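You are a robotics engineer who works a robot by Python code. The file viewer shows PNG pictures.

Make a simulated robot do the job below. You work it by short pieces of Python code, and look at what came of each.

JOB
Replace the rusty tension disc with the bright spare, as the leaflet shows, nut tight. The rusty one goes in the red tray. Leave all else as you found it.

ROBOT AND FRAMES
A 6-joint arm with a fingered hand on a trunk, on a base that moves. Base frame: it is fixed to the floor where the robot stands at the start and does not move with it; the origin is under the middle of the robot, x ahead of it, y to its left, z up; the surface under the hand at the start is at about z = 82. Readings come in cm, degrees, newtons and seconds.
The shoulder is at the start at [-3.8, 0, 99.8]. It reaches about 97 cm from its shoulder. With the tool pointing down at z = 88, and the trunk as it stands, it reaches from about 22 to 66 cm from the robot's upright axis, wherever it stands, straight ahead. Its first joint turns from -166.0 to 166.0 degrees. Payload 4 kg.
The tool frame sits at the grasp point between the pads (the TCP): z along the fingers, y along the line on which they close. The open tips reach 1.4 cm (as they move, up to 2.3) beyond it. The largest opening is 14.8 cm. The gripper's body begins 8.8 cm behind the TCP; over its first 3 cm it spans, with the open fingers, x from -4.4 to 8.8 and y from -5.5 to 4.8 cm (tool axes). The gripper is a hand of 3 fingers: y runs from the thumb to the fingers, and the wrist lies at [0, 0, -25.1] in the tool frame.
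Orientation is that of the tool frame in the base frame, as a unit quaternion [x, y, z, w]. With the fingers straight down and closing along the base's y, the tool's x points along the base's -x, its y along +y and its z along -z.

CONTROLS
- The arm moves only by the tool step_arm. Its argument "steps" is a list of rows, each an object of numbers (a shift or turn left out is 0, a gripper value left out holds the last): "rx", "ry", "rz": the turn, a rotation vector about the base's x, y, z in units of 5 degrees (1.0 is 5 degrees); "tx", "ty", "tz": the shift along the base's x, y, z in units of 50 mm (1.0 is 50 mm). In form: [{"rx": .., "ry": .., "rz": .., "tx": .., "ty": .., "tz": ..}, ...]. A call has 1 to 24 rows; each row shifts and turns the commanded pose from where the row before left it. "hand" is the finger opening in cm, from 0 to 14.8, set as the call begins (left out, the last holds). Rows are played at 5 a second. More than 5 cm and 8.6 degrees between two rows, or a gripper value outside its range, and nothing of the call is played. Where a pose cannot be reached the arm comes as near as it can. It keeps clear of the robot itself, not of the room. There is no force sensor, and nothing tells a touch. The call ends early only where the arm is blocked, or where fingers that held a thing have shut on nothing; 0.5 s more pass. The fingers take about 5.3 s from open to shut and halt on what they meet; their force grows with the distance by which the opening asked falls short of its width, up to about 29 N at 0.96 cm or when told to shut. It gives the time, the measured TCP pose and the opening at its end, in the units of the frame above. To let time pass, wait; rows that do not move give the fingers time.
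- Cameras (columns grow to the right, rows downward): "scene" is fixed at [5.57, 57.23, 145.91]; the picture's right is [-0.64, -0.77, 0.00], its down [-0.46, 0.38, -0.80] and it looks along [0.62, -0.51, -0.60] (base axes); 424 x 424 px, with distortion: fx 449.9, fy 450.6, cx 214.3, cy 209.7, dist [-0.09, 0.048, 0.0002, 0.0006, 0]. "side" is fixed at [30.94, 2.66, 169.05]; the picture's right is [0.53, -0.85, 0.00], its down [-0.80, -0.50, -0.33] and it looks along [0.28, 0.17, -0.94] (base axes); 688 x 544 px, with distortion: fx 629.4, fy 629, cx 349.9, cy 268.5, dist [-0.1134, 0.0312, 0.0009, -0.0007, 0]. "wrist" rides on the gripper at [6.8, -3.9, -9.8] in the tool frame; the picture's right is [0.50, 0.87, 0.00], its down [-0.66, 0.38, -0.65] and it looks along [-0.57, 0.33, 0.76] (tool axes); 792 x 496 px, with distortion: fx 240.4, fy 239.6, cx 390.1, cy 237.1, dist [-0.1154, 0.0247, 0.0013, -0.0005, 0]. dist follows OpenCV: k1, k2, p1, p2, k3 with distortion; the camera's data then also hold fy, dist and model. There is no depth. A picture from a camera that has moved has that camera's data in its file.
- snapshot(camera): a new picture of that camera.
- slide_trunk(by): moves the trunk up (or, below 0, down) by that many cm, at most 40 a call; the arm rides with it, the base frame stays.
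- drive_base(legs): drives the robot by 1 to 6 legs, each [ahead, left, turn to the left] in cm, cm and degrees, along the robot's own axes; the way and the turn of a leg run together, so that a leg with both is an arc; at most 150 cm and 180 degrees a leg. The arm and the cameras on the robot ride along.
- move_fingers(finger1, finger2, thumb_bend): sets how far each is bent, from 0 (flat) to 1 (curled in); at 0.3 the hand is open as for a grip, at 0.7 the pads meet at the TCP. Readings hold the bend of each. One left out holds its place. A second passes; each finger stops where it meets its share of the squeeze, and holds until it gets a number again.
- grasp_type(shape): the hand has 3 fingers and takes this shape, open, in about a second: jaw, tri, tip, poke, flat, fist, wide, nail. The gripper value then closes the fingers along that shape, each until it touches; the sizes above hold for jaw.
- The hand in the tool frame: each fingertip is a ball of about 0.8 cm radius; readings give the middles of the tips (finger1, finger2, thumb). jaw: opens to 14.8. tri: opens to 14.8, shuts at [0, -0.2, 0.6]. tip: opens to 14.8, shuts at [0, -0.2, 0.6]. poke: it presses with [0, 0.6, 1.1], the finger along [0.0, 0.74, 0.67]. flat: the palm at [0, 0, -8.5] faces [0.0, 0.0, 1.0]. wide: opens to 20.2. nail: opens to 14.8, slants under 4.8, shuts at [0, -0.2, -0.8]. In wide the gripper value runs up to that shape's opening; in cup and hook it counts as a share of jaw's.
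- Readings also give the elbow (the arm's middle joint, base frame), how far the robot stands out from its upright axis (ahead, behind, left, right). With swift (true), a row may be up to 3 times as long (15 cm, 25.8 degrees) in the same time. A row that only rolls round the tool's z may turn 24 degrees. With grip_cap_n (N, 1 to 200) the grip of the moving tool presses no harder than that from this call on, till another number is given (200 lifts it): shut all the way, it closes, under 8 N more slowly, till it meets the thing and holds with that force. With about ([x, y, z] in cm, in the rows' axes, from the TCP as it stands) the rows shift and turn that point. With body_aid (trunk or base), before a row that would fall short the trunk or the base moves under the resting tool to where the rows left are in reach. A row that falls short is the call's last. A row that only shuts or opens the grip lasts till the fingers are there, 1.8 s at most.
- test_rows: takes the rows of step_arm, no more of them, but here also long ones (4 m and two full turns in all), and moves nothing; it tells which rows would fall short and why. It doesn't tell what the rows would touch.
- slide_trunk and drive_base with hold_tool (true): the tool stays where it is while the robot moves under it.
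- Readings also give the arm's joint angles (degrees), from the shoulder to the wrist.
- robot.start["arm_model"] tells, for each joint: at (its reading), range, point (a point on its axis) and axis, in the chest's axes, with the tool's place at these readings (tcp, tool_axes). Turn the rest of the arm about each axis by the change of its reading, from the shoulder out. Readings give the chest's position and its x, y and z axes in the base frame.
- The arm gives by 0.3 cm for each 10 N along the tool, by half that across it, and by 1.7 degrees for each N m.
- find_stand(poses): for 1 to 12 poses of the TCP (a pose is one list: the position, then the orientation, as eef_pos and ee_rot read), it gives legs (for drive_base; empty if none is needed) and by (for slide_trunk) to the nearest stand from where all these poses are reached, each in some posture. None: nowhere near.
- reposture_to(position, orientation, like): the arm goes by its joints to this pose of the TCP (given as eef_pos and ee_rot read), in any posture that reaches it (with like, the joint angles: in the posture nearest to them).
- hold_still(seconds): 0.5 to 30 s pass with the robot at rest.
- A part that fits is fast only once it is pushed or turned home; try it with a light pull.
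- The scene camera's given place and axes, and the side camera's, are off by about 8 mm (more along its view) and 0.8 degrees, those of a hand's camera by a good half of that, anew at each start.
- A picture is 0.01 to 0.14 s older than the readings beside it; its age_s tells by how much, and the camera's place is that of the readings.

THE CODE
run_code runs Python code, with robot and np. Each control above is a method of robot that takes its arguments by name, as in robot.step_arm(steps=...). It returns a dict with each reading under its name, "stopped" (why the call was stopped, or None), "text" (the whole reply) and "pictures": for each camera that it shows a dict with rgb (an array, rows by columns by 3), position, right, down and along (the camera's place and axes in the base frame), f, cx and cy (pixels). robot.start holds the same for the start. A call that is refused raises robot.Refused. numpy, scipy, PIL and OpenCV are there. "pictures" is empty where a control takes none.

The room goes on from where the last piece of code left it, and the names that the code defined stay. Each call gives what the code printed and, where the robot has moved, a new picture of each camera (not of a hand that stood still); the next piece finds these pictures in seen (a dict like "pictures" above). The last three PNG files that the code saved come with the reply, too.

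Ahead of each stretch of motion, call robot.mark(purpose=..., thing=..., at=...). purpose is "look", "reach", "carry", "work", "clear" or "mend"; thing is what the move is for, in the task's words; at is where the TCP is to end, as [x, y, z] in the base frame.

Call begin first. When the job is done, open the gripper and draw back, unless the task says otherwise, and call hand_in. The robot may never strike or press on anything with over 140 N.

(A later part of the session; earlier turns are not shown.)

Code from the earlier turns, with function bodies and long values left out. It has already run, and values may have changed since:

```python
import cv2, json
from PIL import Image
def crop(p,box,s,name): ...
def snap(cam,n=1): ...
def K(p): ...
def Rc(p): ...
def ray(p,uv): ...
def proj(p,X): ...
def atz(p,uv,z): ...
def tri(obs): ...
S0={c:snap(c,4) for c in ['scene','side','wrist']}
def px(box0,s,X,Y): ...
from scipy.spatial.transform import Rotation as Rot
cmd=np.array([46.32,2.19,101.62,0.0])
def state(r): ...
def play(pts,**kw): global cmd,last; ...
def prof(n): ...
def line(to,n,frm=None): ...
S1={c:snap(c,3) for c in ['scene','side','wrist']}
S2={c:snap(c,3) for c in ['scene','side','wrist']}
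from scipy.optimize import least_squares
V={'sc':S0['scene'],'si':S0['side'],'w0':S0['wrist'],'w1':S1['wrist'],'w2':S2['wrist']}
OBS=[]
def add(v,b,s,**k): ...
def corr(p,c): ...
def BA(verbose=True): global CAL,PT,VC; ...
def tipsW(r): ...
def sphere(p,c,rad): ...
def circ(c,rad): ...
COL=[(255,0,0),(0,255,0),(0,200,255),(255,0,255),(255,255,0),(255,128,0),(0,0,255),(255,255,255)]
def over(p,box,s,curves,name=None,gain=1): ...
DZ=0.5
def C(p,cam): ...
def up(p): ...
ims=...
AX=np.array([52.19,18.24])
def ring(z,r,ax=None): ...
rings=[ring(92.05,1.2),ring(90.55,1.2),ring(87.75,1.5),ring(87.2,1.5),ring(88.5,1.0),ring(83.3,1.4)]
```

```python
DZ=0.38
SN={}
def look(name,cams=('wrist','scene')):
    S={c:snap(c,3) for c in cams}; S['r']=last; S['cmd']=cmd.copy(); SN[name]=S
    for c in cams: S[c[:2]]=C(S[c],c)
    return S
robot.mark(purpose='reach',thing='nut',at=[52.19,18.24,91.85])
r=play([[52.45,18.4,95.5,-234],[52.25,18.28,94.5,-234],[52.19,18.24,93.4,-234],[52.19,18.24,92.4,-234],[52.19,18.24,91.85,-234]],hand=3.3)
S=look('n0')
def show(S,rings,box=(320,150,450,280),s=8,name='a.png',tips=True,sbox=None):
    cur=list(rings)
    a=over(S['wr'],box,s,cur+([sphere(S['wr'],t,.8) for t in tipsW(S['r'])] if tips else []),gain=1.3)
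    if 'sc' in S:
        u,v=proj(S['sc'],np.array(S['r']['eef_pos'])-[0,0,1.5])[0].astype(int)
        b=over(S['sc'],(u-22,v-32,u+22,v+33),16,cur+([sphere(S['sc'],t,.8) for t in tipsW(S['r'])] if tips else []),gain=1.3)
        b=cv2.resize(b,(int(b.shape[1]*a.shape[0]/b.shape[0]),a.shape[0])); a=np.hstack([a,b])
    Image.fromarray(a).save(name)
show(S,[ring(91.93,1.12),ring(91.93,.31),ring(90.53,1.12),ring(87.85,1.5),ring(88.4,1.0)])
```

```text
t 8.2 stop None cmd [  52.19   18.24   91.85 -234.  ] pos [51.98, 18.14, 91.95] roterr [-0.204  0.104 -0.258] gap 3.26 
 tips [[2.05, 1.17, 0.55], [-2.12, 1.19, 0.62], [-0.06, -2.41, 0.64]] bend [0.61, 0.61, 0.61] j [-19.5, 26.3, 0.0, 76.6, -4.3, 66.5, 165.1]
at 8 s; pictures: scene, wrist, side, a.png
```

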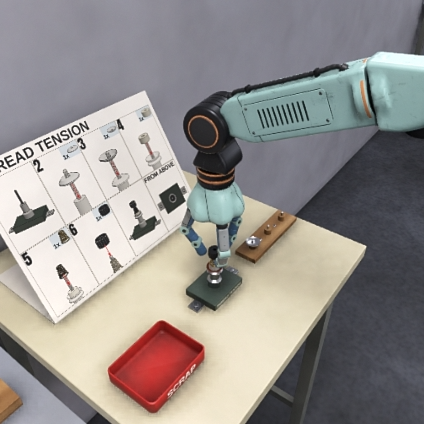

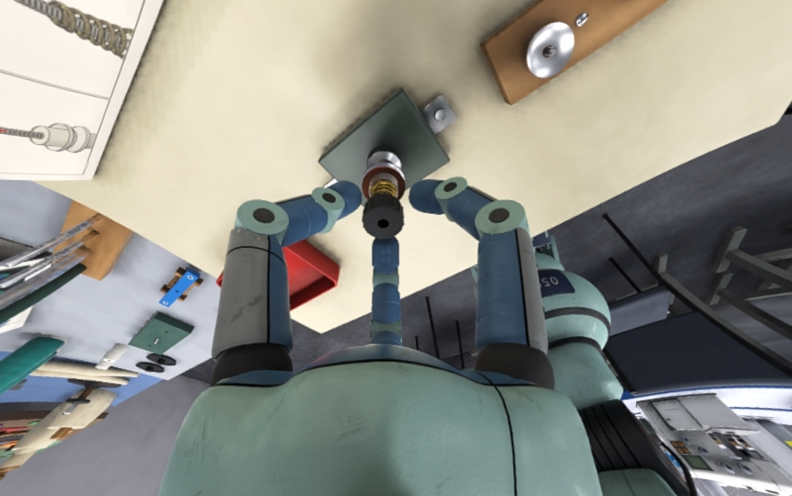

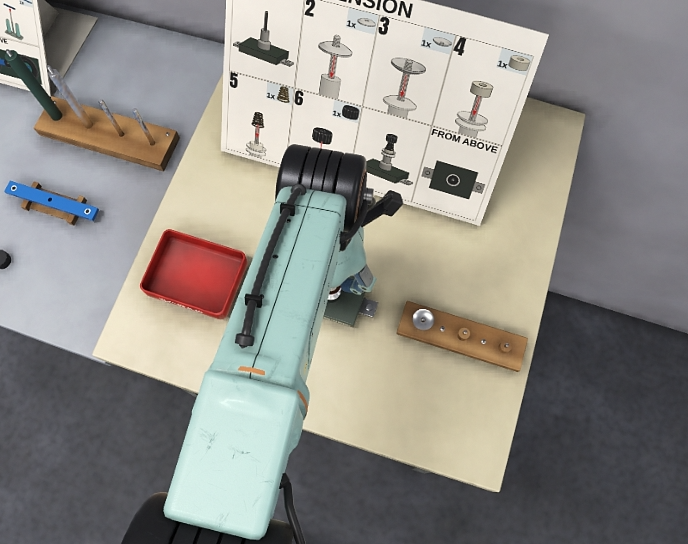

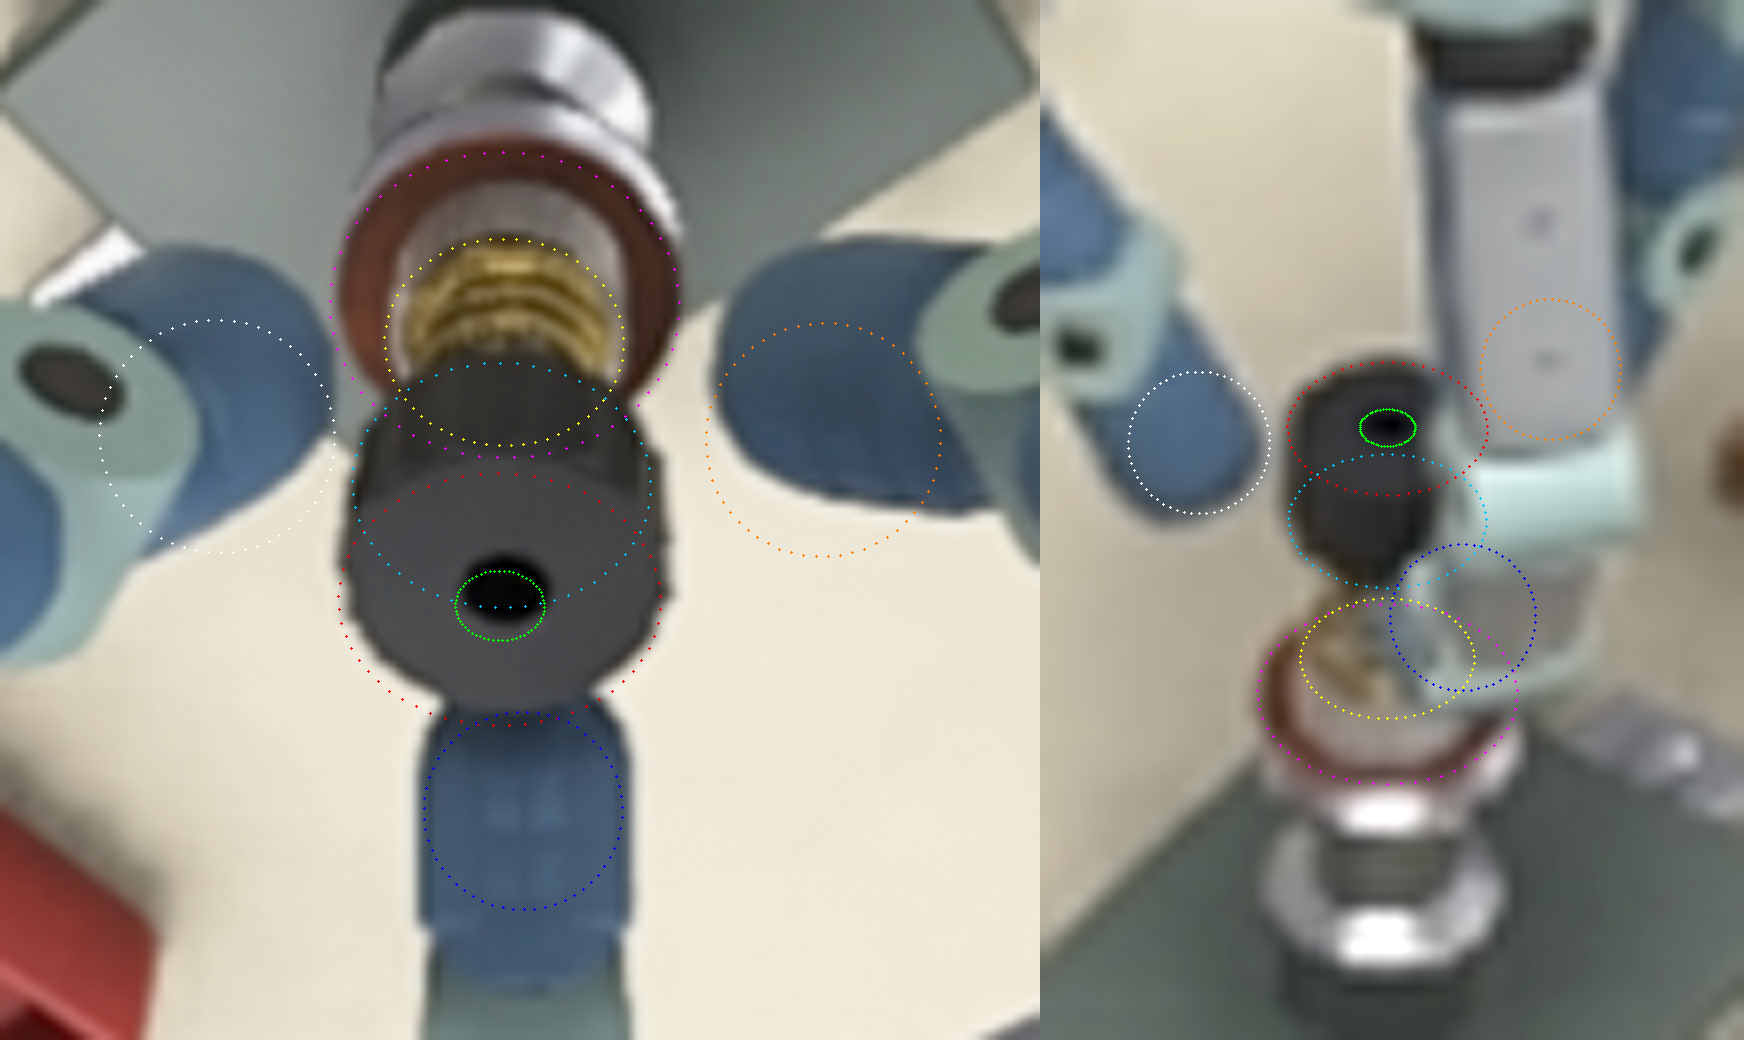

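```python
for p,r_ in ((S0['wrist'],robot.start),(S1['wrist'],S1['r']),(S2['wrist'],S2['r']),(S['wrist'],S['r']),(seen['wrist'],S['r'])):
    Rt=Rot.from_quat(r_['ee_rot'])
    print(p['position'],r_['eef_pos'],Rt.inv().apply(p['position']-r_['eef_pos']),Rt.inv().apply(Rc(p)).ravel(),p['age_s'])
print(robot.snapshot(camera='wrist').keys())
crop(S['wrist'],(305,80,465,245),7,'a.png')
crop(S['wrist'],(470,0,630,110),8,'b.png')
```

```text
[ 39.55  -1.82 111.38] [46.32, 2.19, 101.62] [ 6.77 -4.01 -9.76] [ 0.5    0.866 -0.001 -0.655  0.377 -0.655 -0.567  0.328  0.756] 0.118
[ 47.73  17.8  108.32] [50.43, 10.42, 98.56] [ 6.747 -3.967 -9.785] [ 0.501  0.866 -0.    -0.655  0.379 -0.653 -0.566  0.327  0.757] 0.121
[ 59.69  15.25 105.77] [52.69, 18.43, 95.96] [ 6.688 -3.789 -9.811] [ 0.499  0.866  0.001 -0.654  0.378 -0.655 -0.568  0.326  0.755] 0.119
[ 59.3   14.9  101.61] [51.98, 18.14, 91.95] [ 6.923 -4.014 -9.662] [ 0.5    0.866 -0.    -0.656  0.378 -0.654 -0.566  0.327  0.757] 0.104
[ 59.3   14.9  101.61] [51.98, 18.14, 91.95] [ 6.923 -4.014 -9.662] [ 0.5    0.866 -0.    -0.656  0.378 -0.654 -0.566  0.327  0.757] 0.104
dict_keys(['stopped', 'text', 'taken', 'pictures'])
at 8 s; pictures: a.png, b.png
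```

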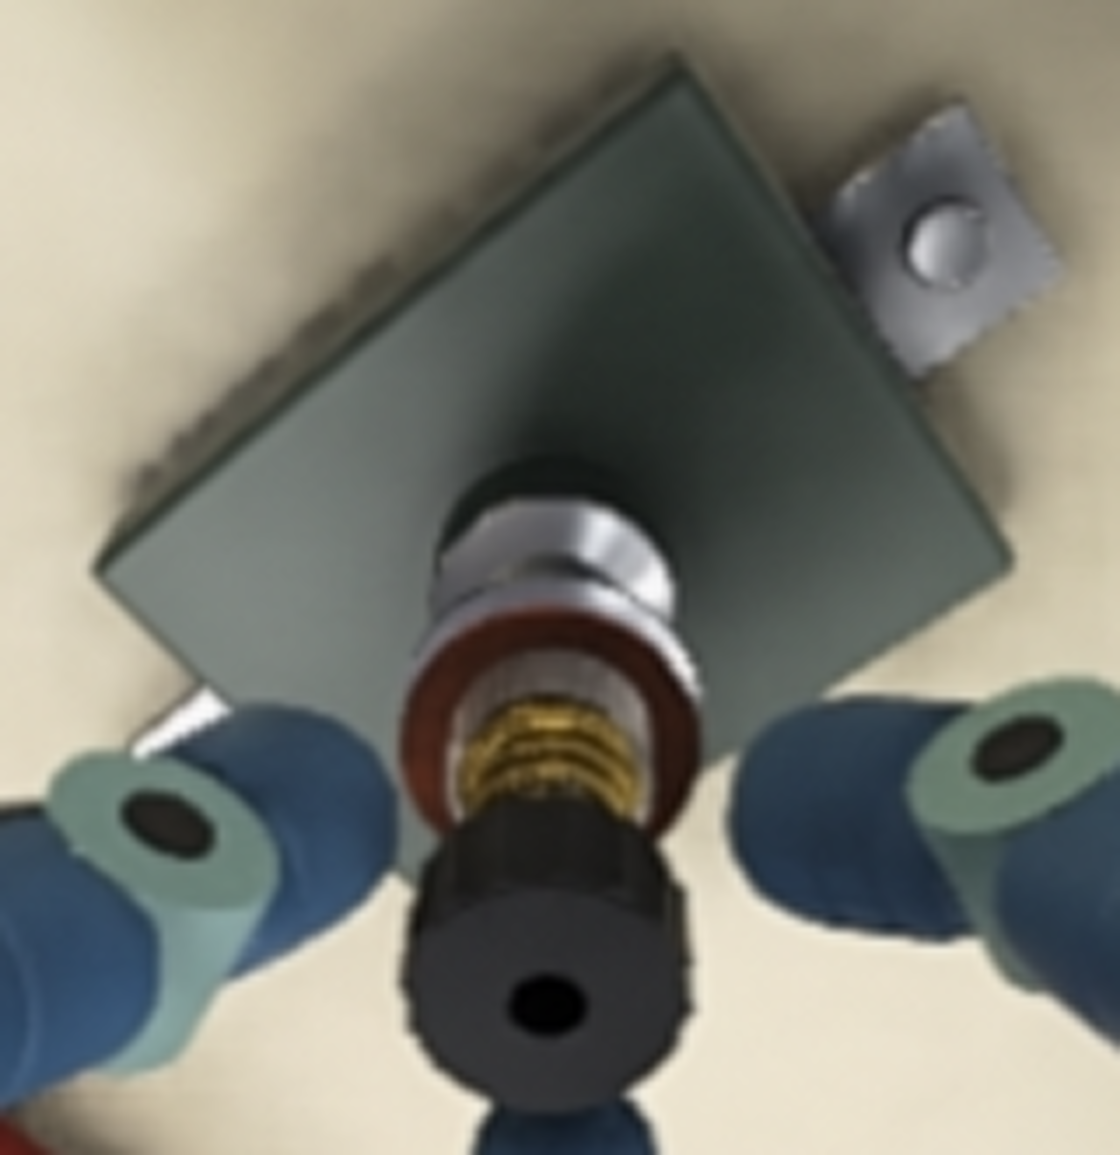

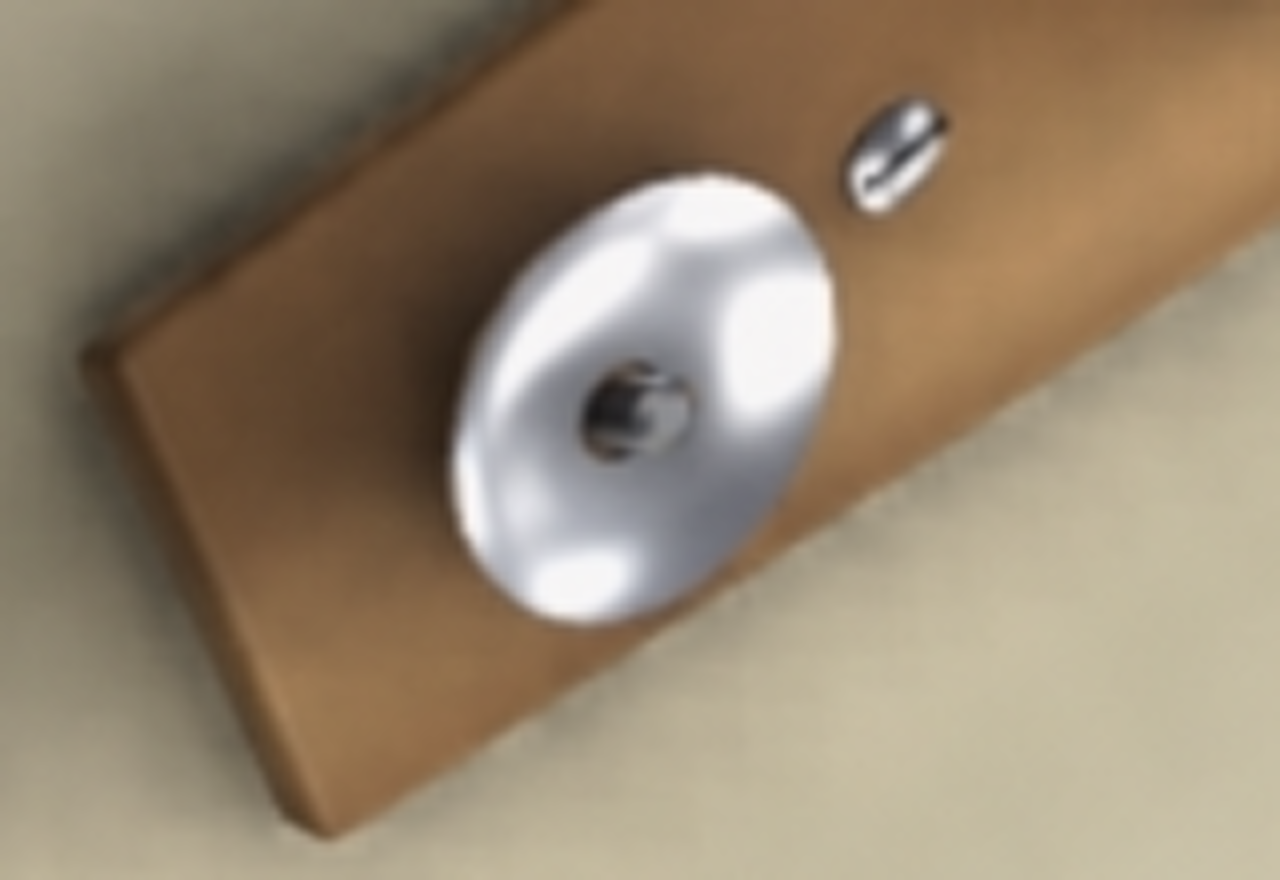

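```python
V['w3']=SN['n0']['wrist']
add('w3',(305,80),7,nut=(547,1004,.25),pFL=(90,570),pFR=(677,50),pNR=(1018,565),sR=(948,245))
add('w3',(470,0),8,spare=(645,398,.6),peg1=(656,411),bs1=(896,156),bFL=(118,348),bNL=(332,842))
BA()
CT=np.array([6.79,-3.92,-9.78])
a_=np.radians(40.87)
RCT=np.array([[.5,.8660,0],[-np.cos(a_)*.866,np.cos(a_)*.5,-np.sin(a_)],[-np.sin(a_)*.866,np.sin(a_)*.5,np.cos(a_)]])
def toolpose(p):
    Rt=Rot.from_matrix(Rc(p).T@RCT); return np.array(p['position'])-Rt.apply(CT),Rt
for v in ['w0','w1','w2','w3']:
    t,Rt=toolpose(V[v]); print(v,t,Rt.apply([0,0,1]))
    print('   nut in tool',Rt.inv().apply(PT['nut']-t))
```

```text
cost 50.73832443837705 125 {'scene': array([ 0.255,  0.263,  0.816, -0.392, -0.079, -0.014]), 'side': array([ 0.523, -0.084,  0.659,  0.207, -0.074,  0.108]), 'wrist': array([ 0.097,  0.008, -0.593,  0.262, -0.831, -0.027])} sd wrist [0.064 0.255 0.297 0.139 0.179 0.198]
[[ 0.034 -0.016 -0.014 -0.025  0.005 -0.133]
 [-0.004  0.034  0.013  0.093 -0.117  0.15 ]
 [-0.022 -0.082 -0.042 -0.089 -0.028  0.109]
 [-0.006  0.054  0.036  0.042  0.087 -0.127]]
bFL [57.057  8.552 82.551] [0.061 0.056 0.425]
bFR [61.273 -8.725 82.542] [0.128 0.13  0.426]
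bNL [52.326  7.408 82.558] [0.05  0.051 0.425]
bNR [56.578 -9.807 82.547] [0.119 0.129 0.426]
bs1 [56.055  2.25  82.715] [0.07  0.075 0.423]
bs2 [57.505 -3.555 82.731] [0.101 0.101 0.425]
nut [52.223 18.198 91.586] [0.045 0.052 0.399]
pFL [54.486 23.31  82.888] [0.069 0.083 0.426]
pFR [56.696 14.728 82.86 ] [0.059 0.053 0.427]
pNL [47.88  21.676 82.875] [0.087 0.097 0.427]
pNR [49.93  13.09  82.879] [0.047 0.044 0.426]
peg1 [55.361  5.116 84.421] [0.06  0.063 0.418]
peg2 [56.773 -0.683 84.613] [0.09  0.088 0.424]
peg3 [58.142 -6.457 84.672] [0.113 0.115 0.427]
sL [50.795 23.746 81.874] [0.073 0.086 0.432]
sR [53.514 12.684 81.897] [0.049 0.046 0.431]
spare [55.433  5.122 84.244] [0.061 0.063 0.419]
top2 [56.697 -0.667 84.052] [0.147 0.088 0.49 ]
top3 [58.107 -6.41  83.995] [0.247 0.139 0.603]
res ('sc', 'sR') [-1.134  0.69 ]
res ('w0', 'sL') [-0.896  0.343]
res ('w0', 'pFR') [-2.076  0.3  ]
w0 [ 46.342   2.114 101.607] [ 0.     0.002 -1.   ]
   nut in tool [-5.876 16.07  10.047]
w1 [50.379 10.399 98.556] [-0.002 -0.003 -1.   ]
   nut in tool [8.024 0.456 6.944]
w2 [52.521 18.458 96.001] [-0.002 -0.002 -1.   ]
   nut in tool [0.036 0.38  4.416]
w3 [52.14  18.081 91.825] [-0.001 -0.004 -1.   ]
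   nut in tool [-0.048 -0.136  0.239]
at 8 s; pictures: none, as the robot has not moved
```

```python
DZ=0.35
AX=PT['nut'][:2].copy()
def show(S,rings,box=(320,150,450,280),s=8,name='a.png',tips=False):
    t,Rt=toolpose(S['wrist']); T=t+Rt.apply(np.array(S['r']['fingertips']))
    print('tcp by camera',t,'minus cmd',t-S['cmd'][:3],'z axis',Rt.apply([0,0,1]))
    ft=np.array(S['r']['fingertips']); rr=np.hypot(ft[:,0],ft[:,1]); U=np.array([[.866,.5],[-.866,.5],[0,-1]])
    c=2/3*U.T@rr; print('tip radii',rr,'grip centre tool',c,'base off',Rt.apply([c[0],c[1],0]))
    cur=list(rings)
    a=over(S['wr'],box,s,cur+([sphere(S['wr'],q,.8) for q in T] if tips else []),gain=1.3)
    if 'sc' in S:
        u,v=proj(S['sc'],t-[0,0,1.5])[0].astype(int)
        b=over(S['sc'],(u-22,v-32,u+22,v+33),16,cur+([sphere(S['sc'],q,.8) for q in T] if tips else []),gain=1.3)
        b=cv2.resize(b,(int(b.shape[1]*a.shape[0]/b.shape[0]),a.shape[0])); a=np.hstack([a,b])
    Image.fromarray(a).save(name)
r=play([[52.27,18.32,91.85,-234]]*3,hand=0)
S=look('n1')
show(S,[ring(91.93,1.12),ring(91.93,.31),ring(90.53,1.12),ring(87.85,1.5),ring(88.4,1.0)],tips=True)
print(r['text'])
```

```text
t 9.3 stop None cmd [  52.27   18.32   91.85 -234.  ] pos [51.99, 18.15, 91.92] roterr [-0.204  0.104 -0.258] gap 1.7 
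 tips [[1.27, 0.83, 0.58], [-1.25, 0.8, 0.43], [0.04, -1.7, 0.55]] bend [0.66, 0.66, 0.65] j [-19.5, 26.3, 0.0, 76.6, -4.3, 66.5, 165.1]
tcp by camera [52.151 18.101 91.795] minus cmd [-0.119 -0.219 -0.055] z axis [-0.001 -0.004 -1.   ]
tip radii [1.517 1.484 1.7  ] grip centre tool [ 0.019 -0.133] base off [ 0.119  0.062 -0.   ]
clock: 9.3
eef_pos: [51.99, 18.15, 91.92]
ee_rot: [0.89, -0.456, 0.0, 0.002]
finger_gap: 1.7
shape: jaw
bend: [0.66, 0.66, 0.65]
fingertips: [[1.27, 0.83, 0.58], [-1.25, 0.8, 0.43], [0.04, -1.7, 0.55]]
joint angles: [-19.5, 26.3, 0.0, 76.6, -4.3, 66.5, 165.1]
elbow: [21.0, 6.6, 127.38]
joints allow a turn about the tool's z of: [0.0, -330.0]
trunk travel left (down, up): [-14.7, 17.0]
robot x, y, heading: [0.08, 0.19, -0.2]
stands out: [62.2, 31.6, 33.9, 26.0]
chest position: [-6.66, -0.01, 100.43]
chest axes: [[0.9803, 0.0, -0.1973], [0.0, 1.0, -0.0001], [0.1973, 0.0001, 0.9803]]
at 9 s; pictures: scene, wrist, side, a.png
```

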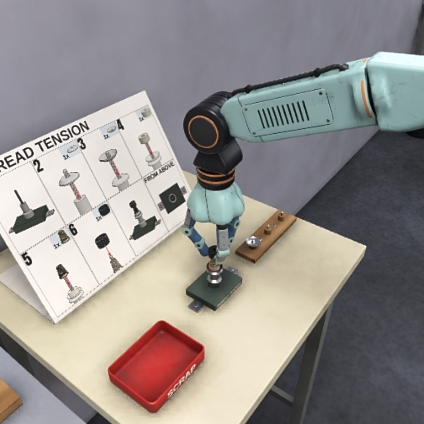

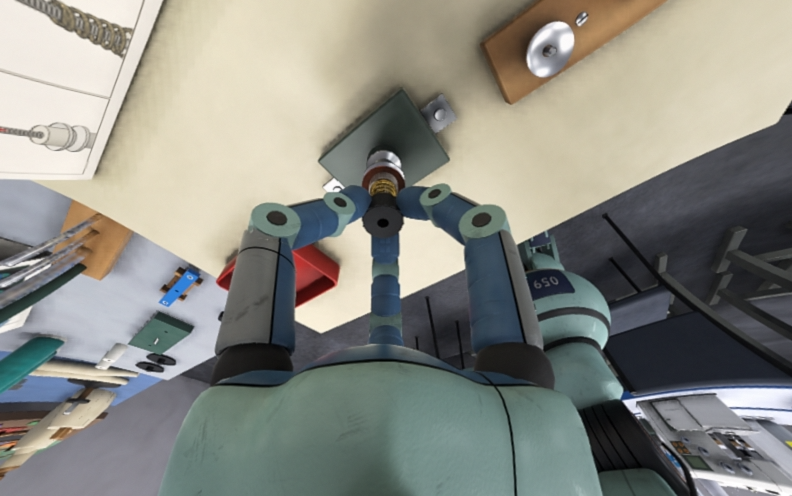

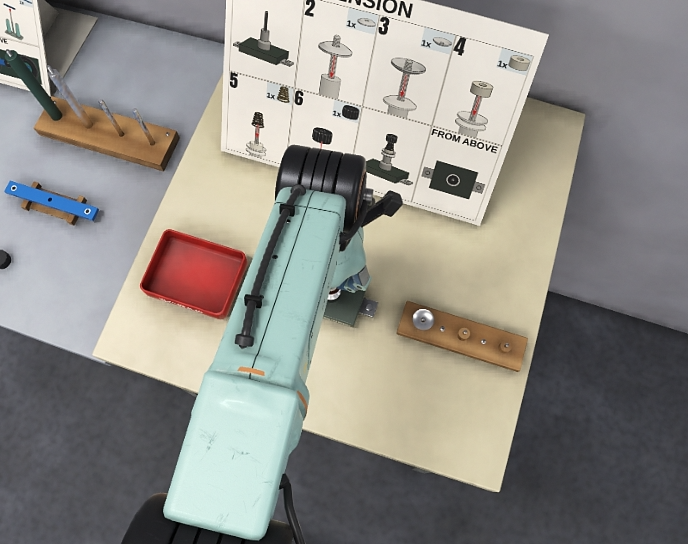

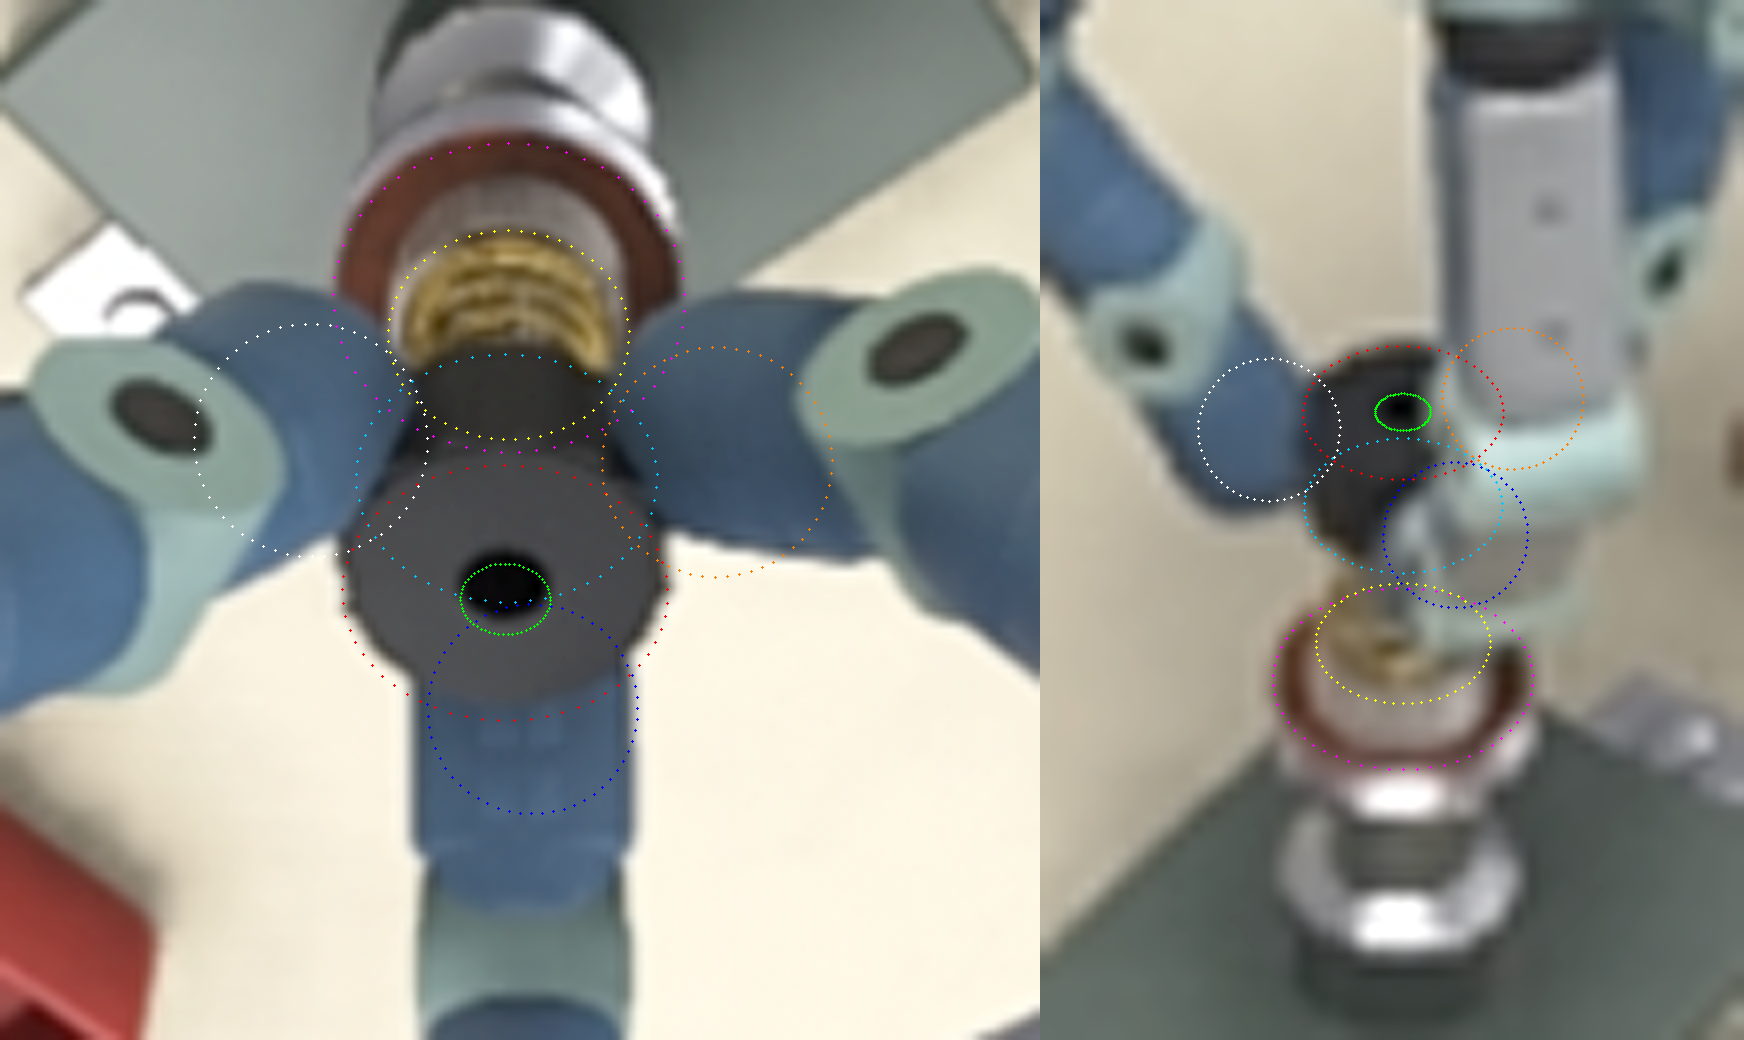

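```python
robot.mark(purpose='work',thing='nut',at=[52.27,18.32,92.1])
r=play(line([52.27,18.32,91.93,-114],15))
S=look('n2')
show(S,[ring(91.93,1.12),ring(91.93,.31),ring(90.53,1.12),ring(87.85,1.5),ring(88.4,1.0)])
```

```text
t 12.7 stop None cmd [  52.27   18.32   91.93 -114.  ] pos [52.3, 18.13, 91.84] roterr [-0.192 -0.125  0.427] gap 1.71 
 tips [[1.34, 0.7, 0.46], [-1.14, 0.82, 0.51], [0.04, -1.59, 0.46]] bend [0.67, 0.67, 0.65] j [-19.4, 26.4, 0.0, 76.4, -4.2, 66.4, 44.4]
tcp by camera [52.232 18.082 91.676] minus cmd [-0.038 -0.238 -0.254] z axis [ 0.001 -0.001 -1.   ]
tip radii [1.512 1.404 1.591] grip centre tool [ 0.062 -0.088] base off [-0.056  0.092 -0.   ]
at 13 s; pictures: scene, wrist, side, a.png
```

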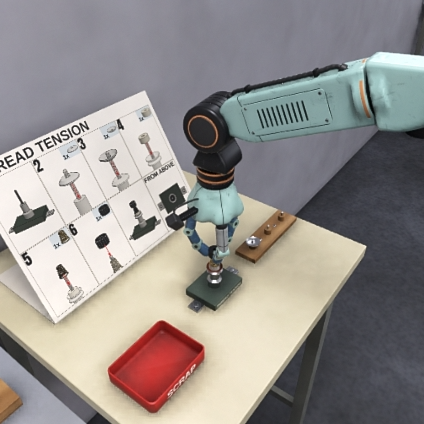

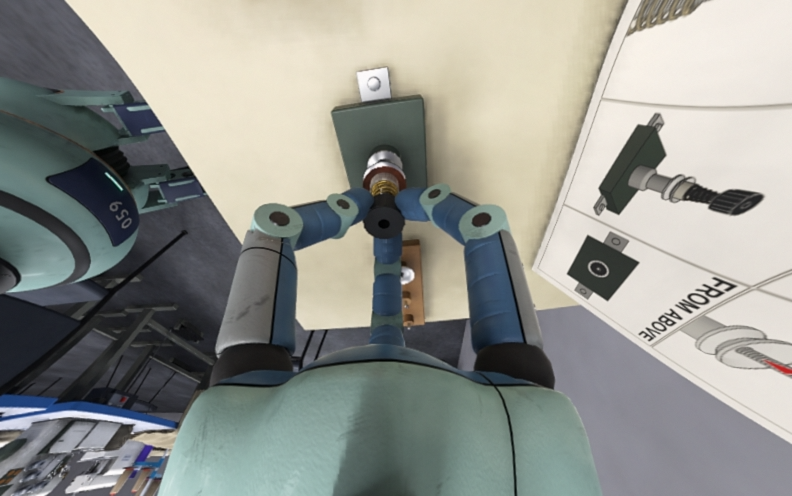

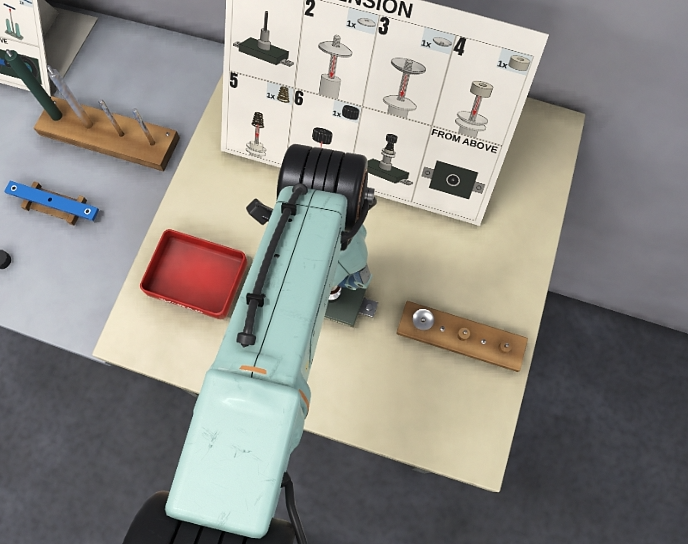

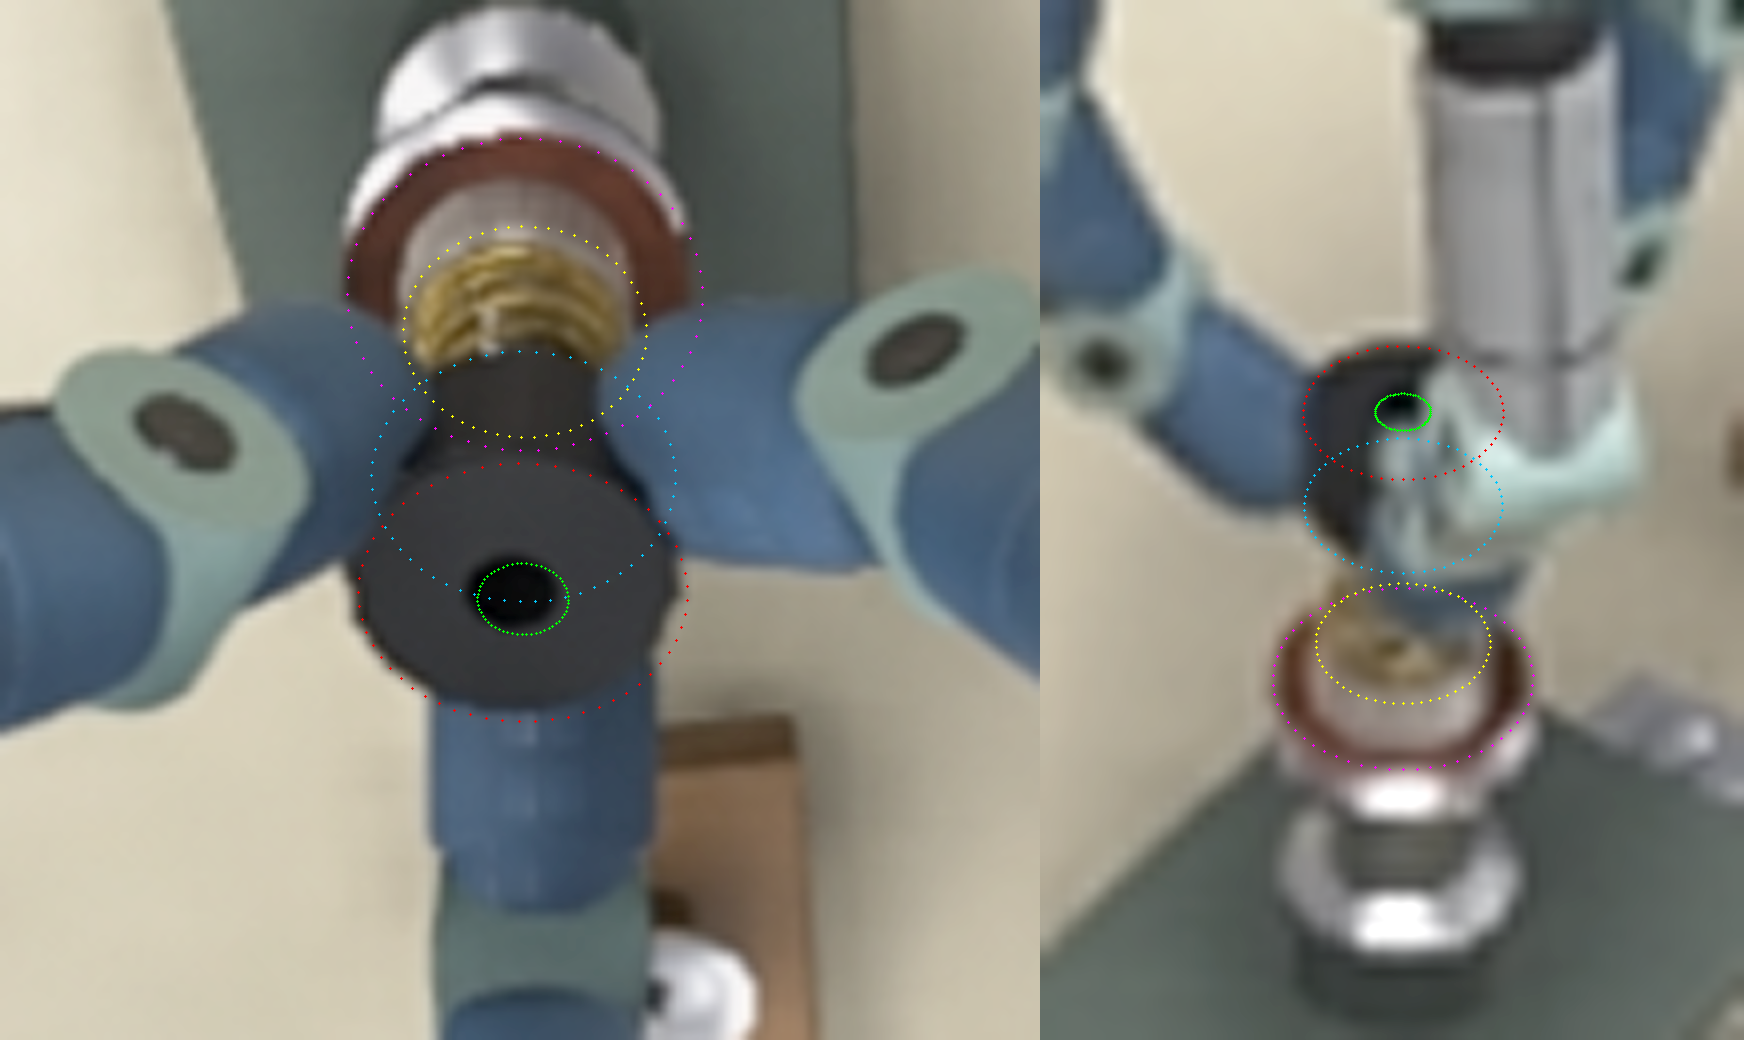

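```python
def gray(p): return cv2.cvtColor(p['rgb'],cv2.COLOR_RGB2GRAY).astype(float)
for nm,p in (('0',S0['scene']),('1',S1['scene']),('n0',SN['n0']['scene']),('n1',SN['n1']['scene']),('n2',SN['n2']['scene'])):
    g=gray(p); print(nm,g[242:252,213].round(0),g[242:252,214].round(0))
def big(p,box,s,gain=1): return over(p,box,s,[],gain=gain)
Image.fromarray(np.hstack([big(SN[k]['wrist'],(357,160,412,245),11,2.0) for k in ('n0','n1','n2')])).save('a.png')
Image.fromarray(np.hstack([big(p,(200,238,230,280),16,1.6) for p in (S0['scene'],SN['n0']['scene'],SN['n1']['scene'],SN['n2']['scene'])])).save('b.png')
Image.fromarray(np.vstack([big(SN['n2']['wrist'],(590,110,780,230),7),big(SN['n1']['wrist'],(0,0,190,70),7)])).save('c.png')
```

```text
0 [214. 217. 224. 122.  47.  47.  37.  19.  36.  49.] [214. 218. 226. 101.  42.  48.  29.   5.  28.  49.]
1 [205. 208. 216. 116.  45.  45.  36.  19.  35.  47.] [204. 207. 213.  95.  41.  46.  29.   5.  27.  45.]
n0 [161. 161. 167.  88.  33.  34.  26.  13.  26.  36.] [159. 159. 165.  72.  31.  34.  20.   2.  19.  35.]
n1 [161. 162. 168.  87.  30.  31.  25.  14.  25.  35.] [161. 160. 167.  73.  27.  31.  17.   0.  18.  32.]
n2 [161. 161. 168.  74.  28.  32.  22.  12.  41.  86.] [160. 161. 169.  73.  29.  30.  11.   7.  63. 130.]
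at 13 s; pictures: a.png, b.png, c.png
```

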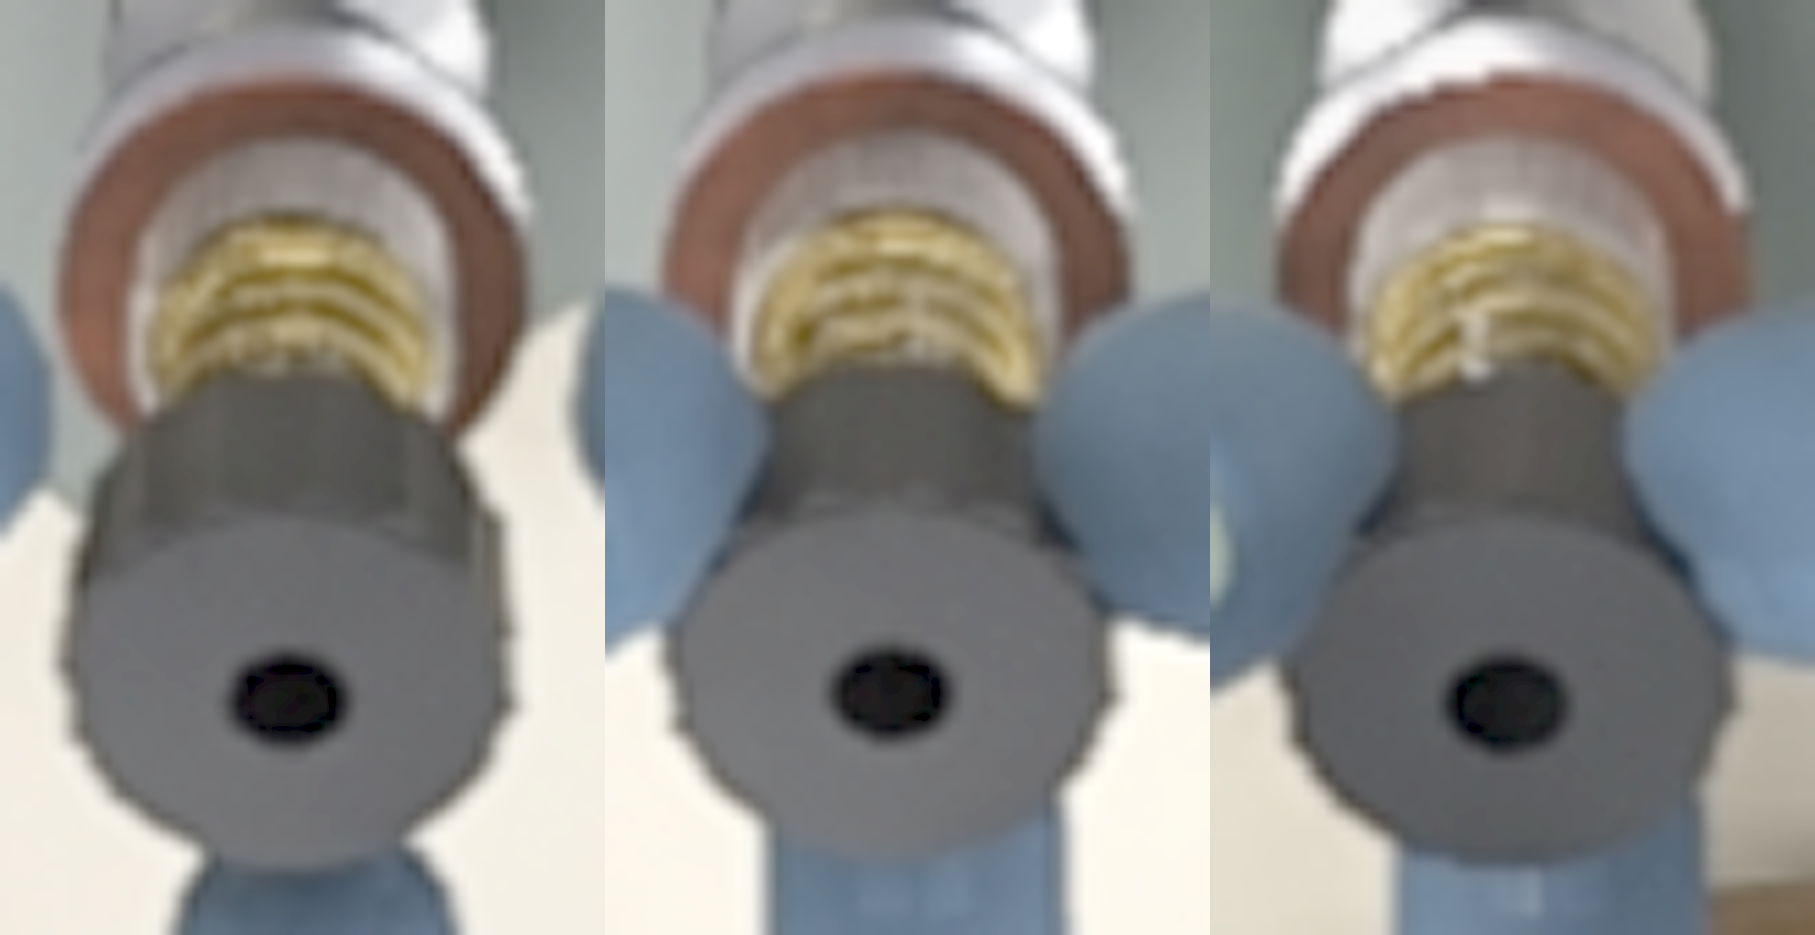

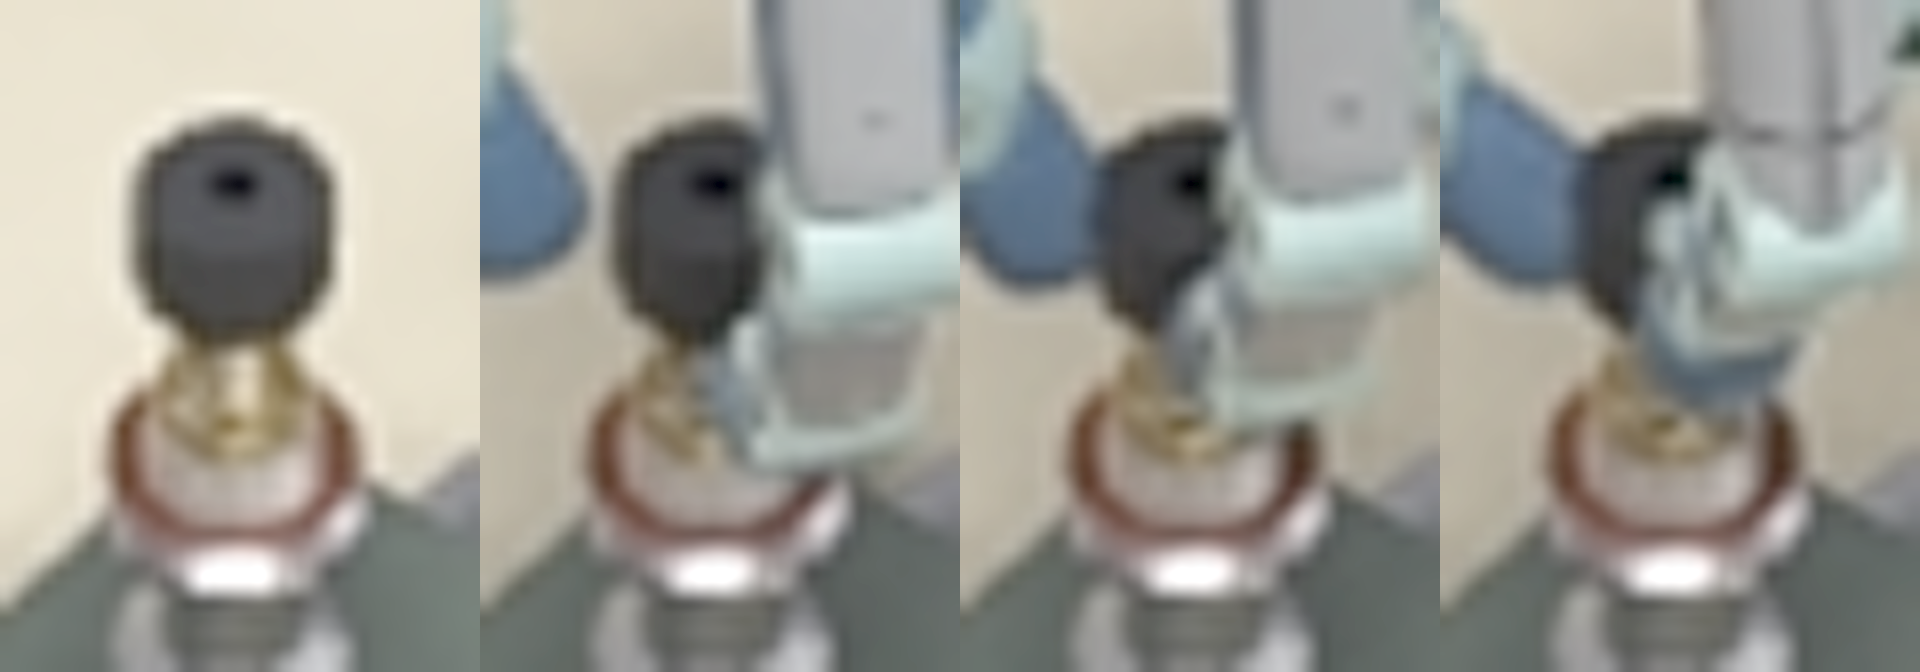

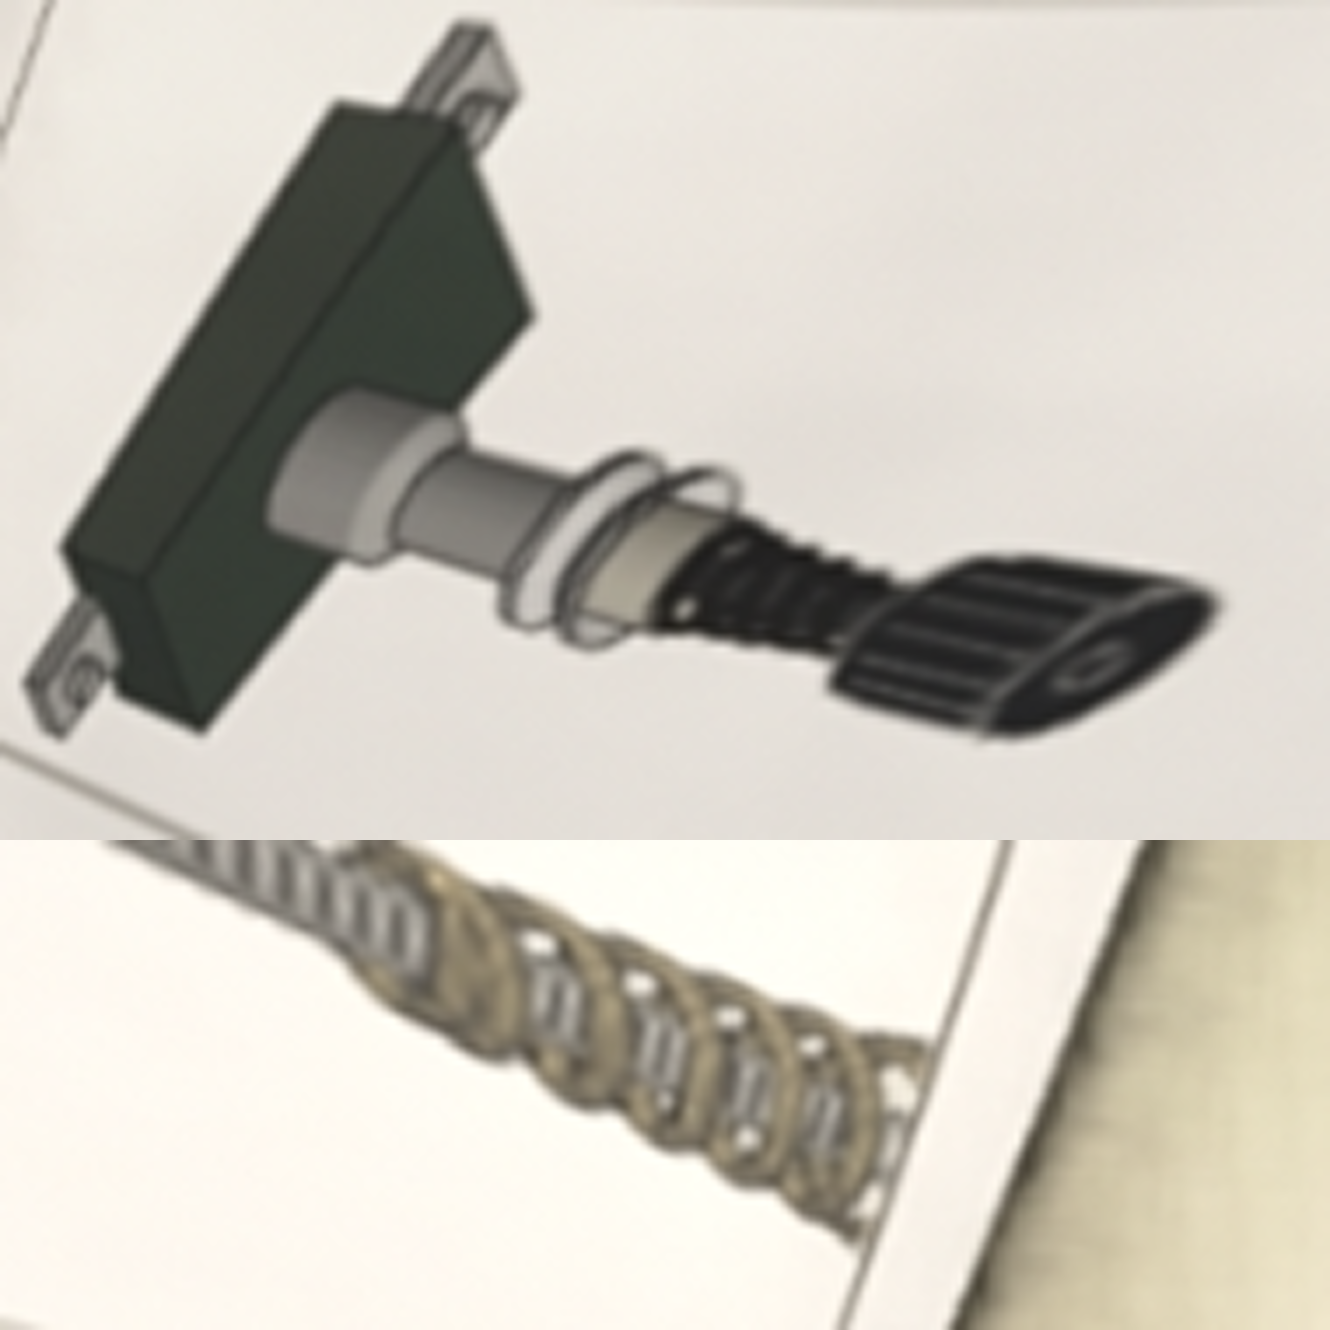

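```python
def roll(to_yaw,dz0=0,dz1=0,dxy=(0,0),rate=23.5):
    tot=to_yaw-cmd[3]; sg=np.sign(tot); p=cmd.copy(); pts=[]
    p=p+[dxy[0],dxy[1],dz0,8*sg]; pts.append(p)
    rem=abs(tot)-16; n=int(np.ceil(rem/rate))
    for i in range(n): p=p+[0,0,0,sg*rem/n]; pts.append(p)
    p=p+[0,0,dz1,8*sg]; pts.append(p); return pts
r=play(roll(96,0.08,0.12))
S=look('n3')
show(S,[ring(91.93,1.12),ring(91.93,.31),ring(90.53,1.12),ring(87.85,1.5),ring(88.4,1.0)])
g=gray(S['scene']); print(g[240:252,213].round(0),g[240:252,214].round(0))
Image.fromarray(np.hstack([big(SN[k]['wrist'],(357,160,412,245),11,2.0) for k in ('n1','n2','n3')])).save('b.png')
```

```text
t 15.4 stop None cmd [52.27 18.32 92.13 96.  ] pos [52.0, 18.25, 91.92] roterr [-0.264  0.392  0.162] gap 1.72 
 tips [[1.24, 0.83, 0.52], [-1.24, 0.68, 0.46], [0.02, -1.74, 0.49]] bend [0.67, 0.67, 0.65] j [-19.6, 26.5, 0.0, 76.2, -4.2, 67.1, -165.3]
tcp by camera [52.111 18.283 91.956] minus cmd [-0.159 -0.037 -0.174] z axis [-0.006 -0.004 -1.   ]
tip radii [1.492 1.414 1.74 ] grip centre tool [ 0.045 -0.191] base off [ 0.195 -0.024 -0.001]
[ 81.  80.  79.  79.  80.  82.  98. 131. 163. 170. 131. 115.] [130. 131. 130. 132. 120.  66.  65. 119. 132. 118.  84.  56.]
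at 15 s; pictures: scene, wrist, side, a.png, b.png
```

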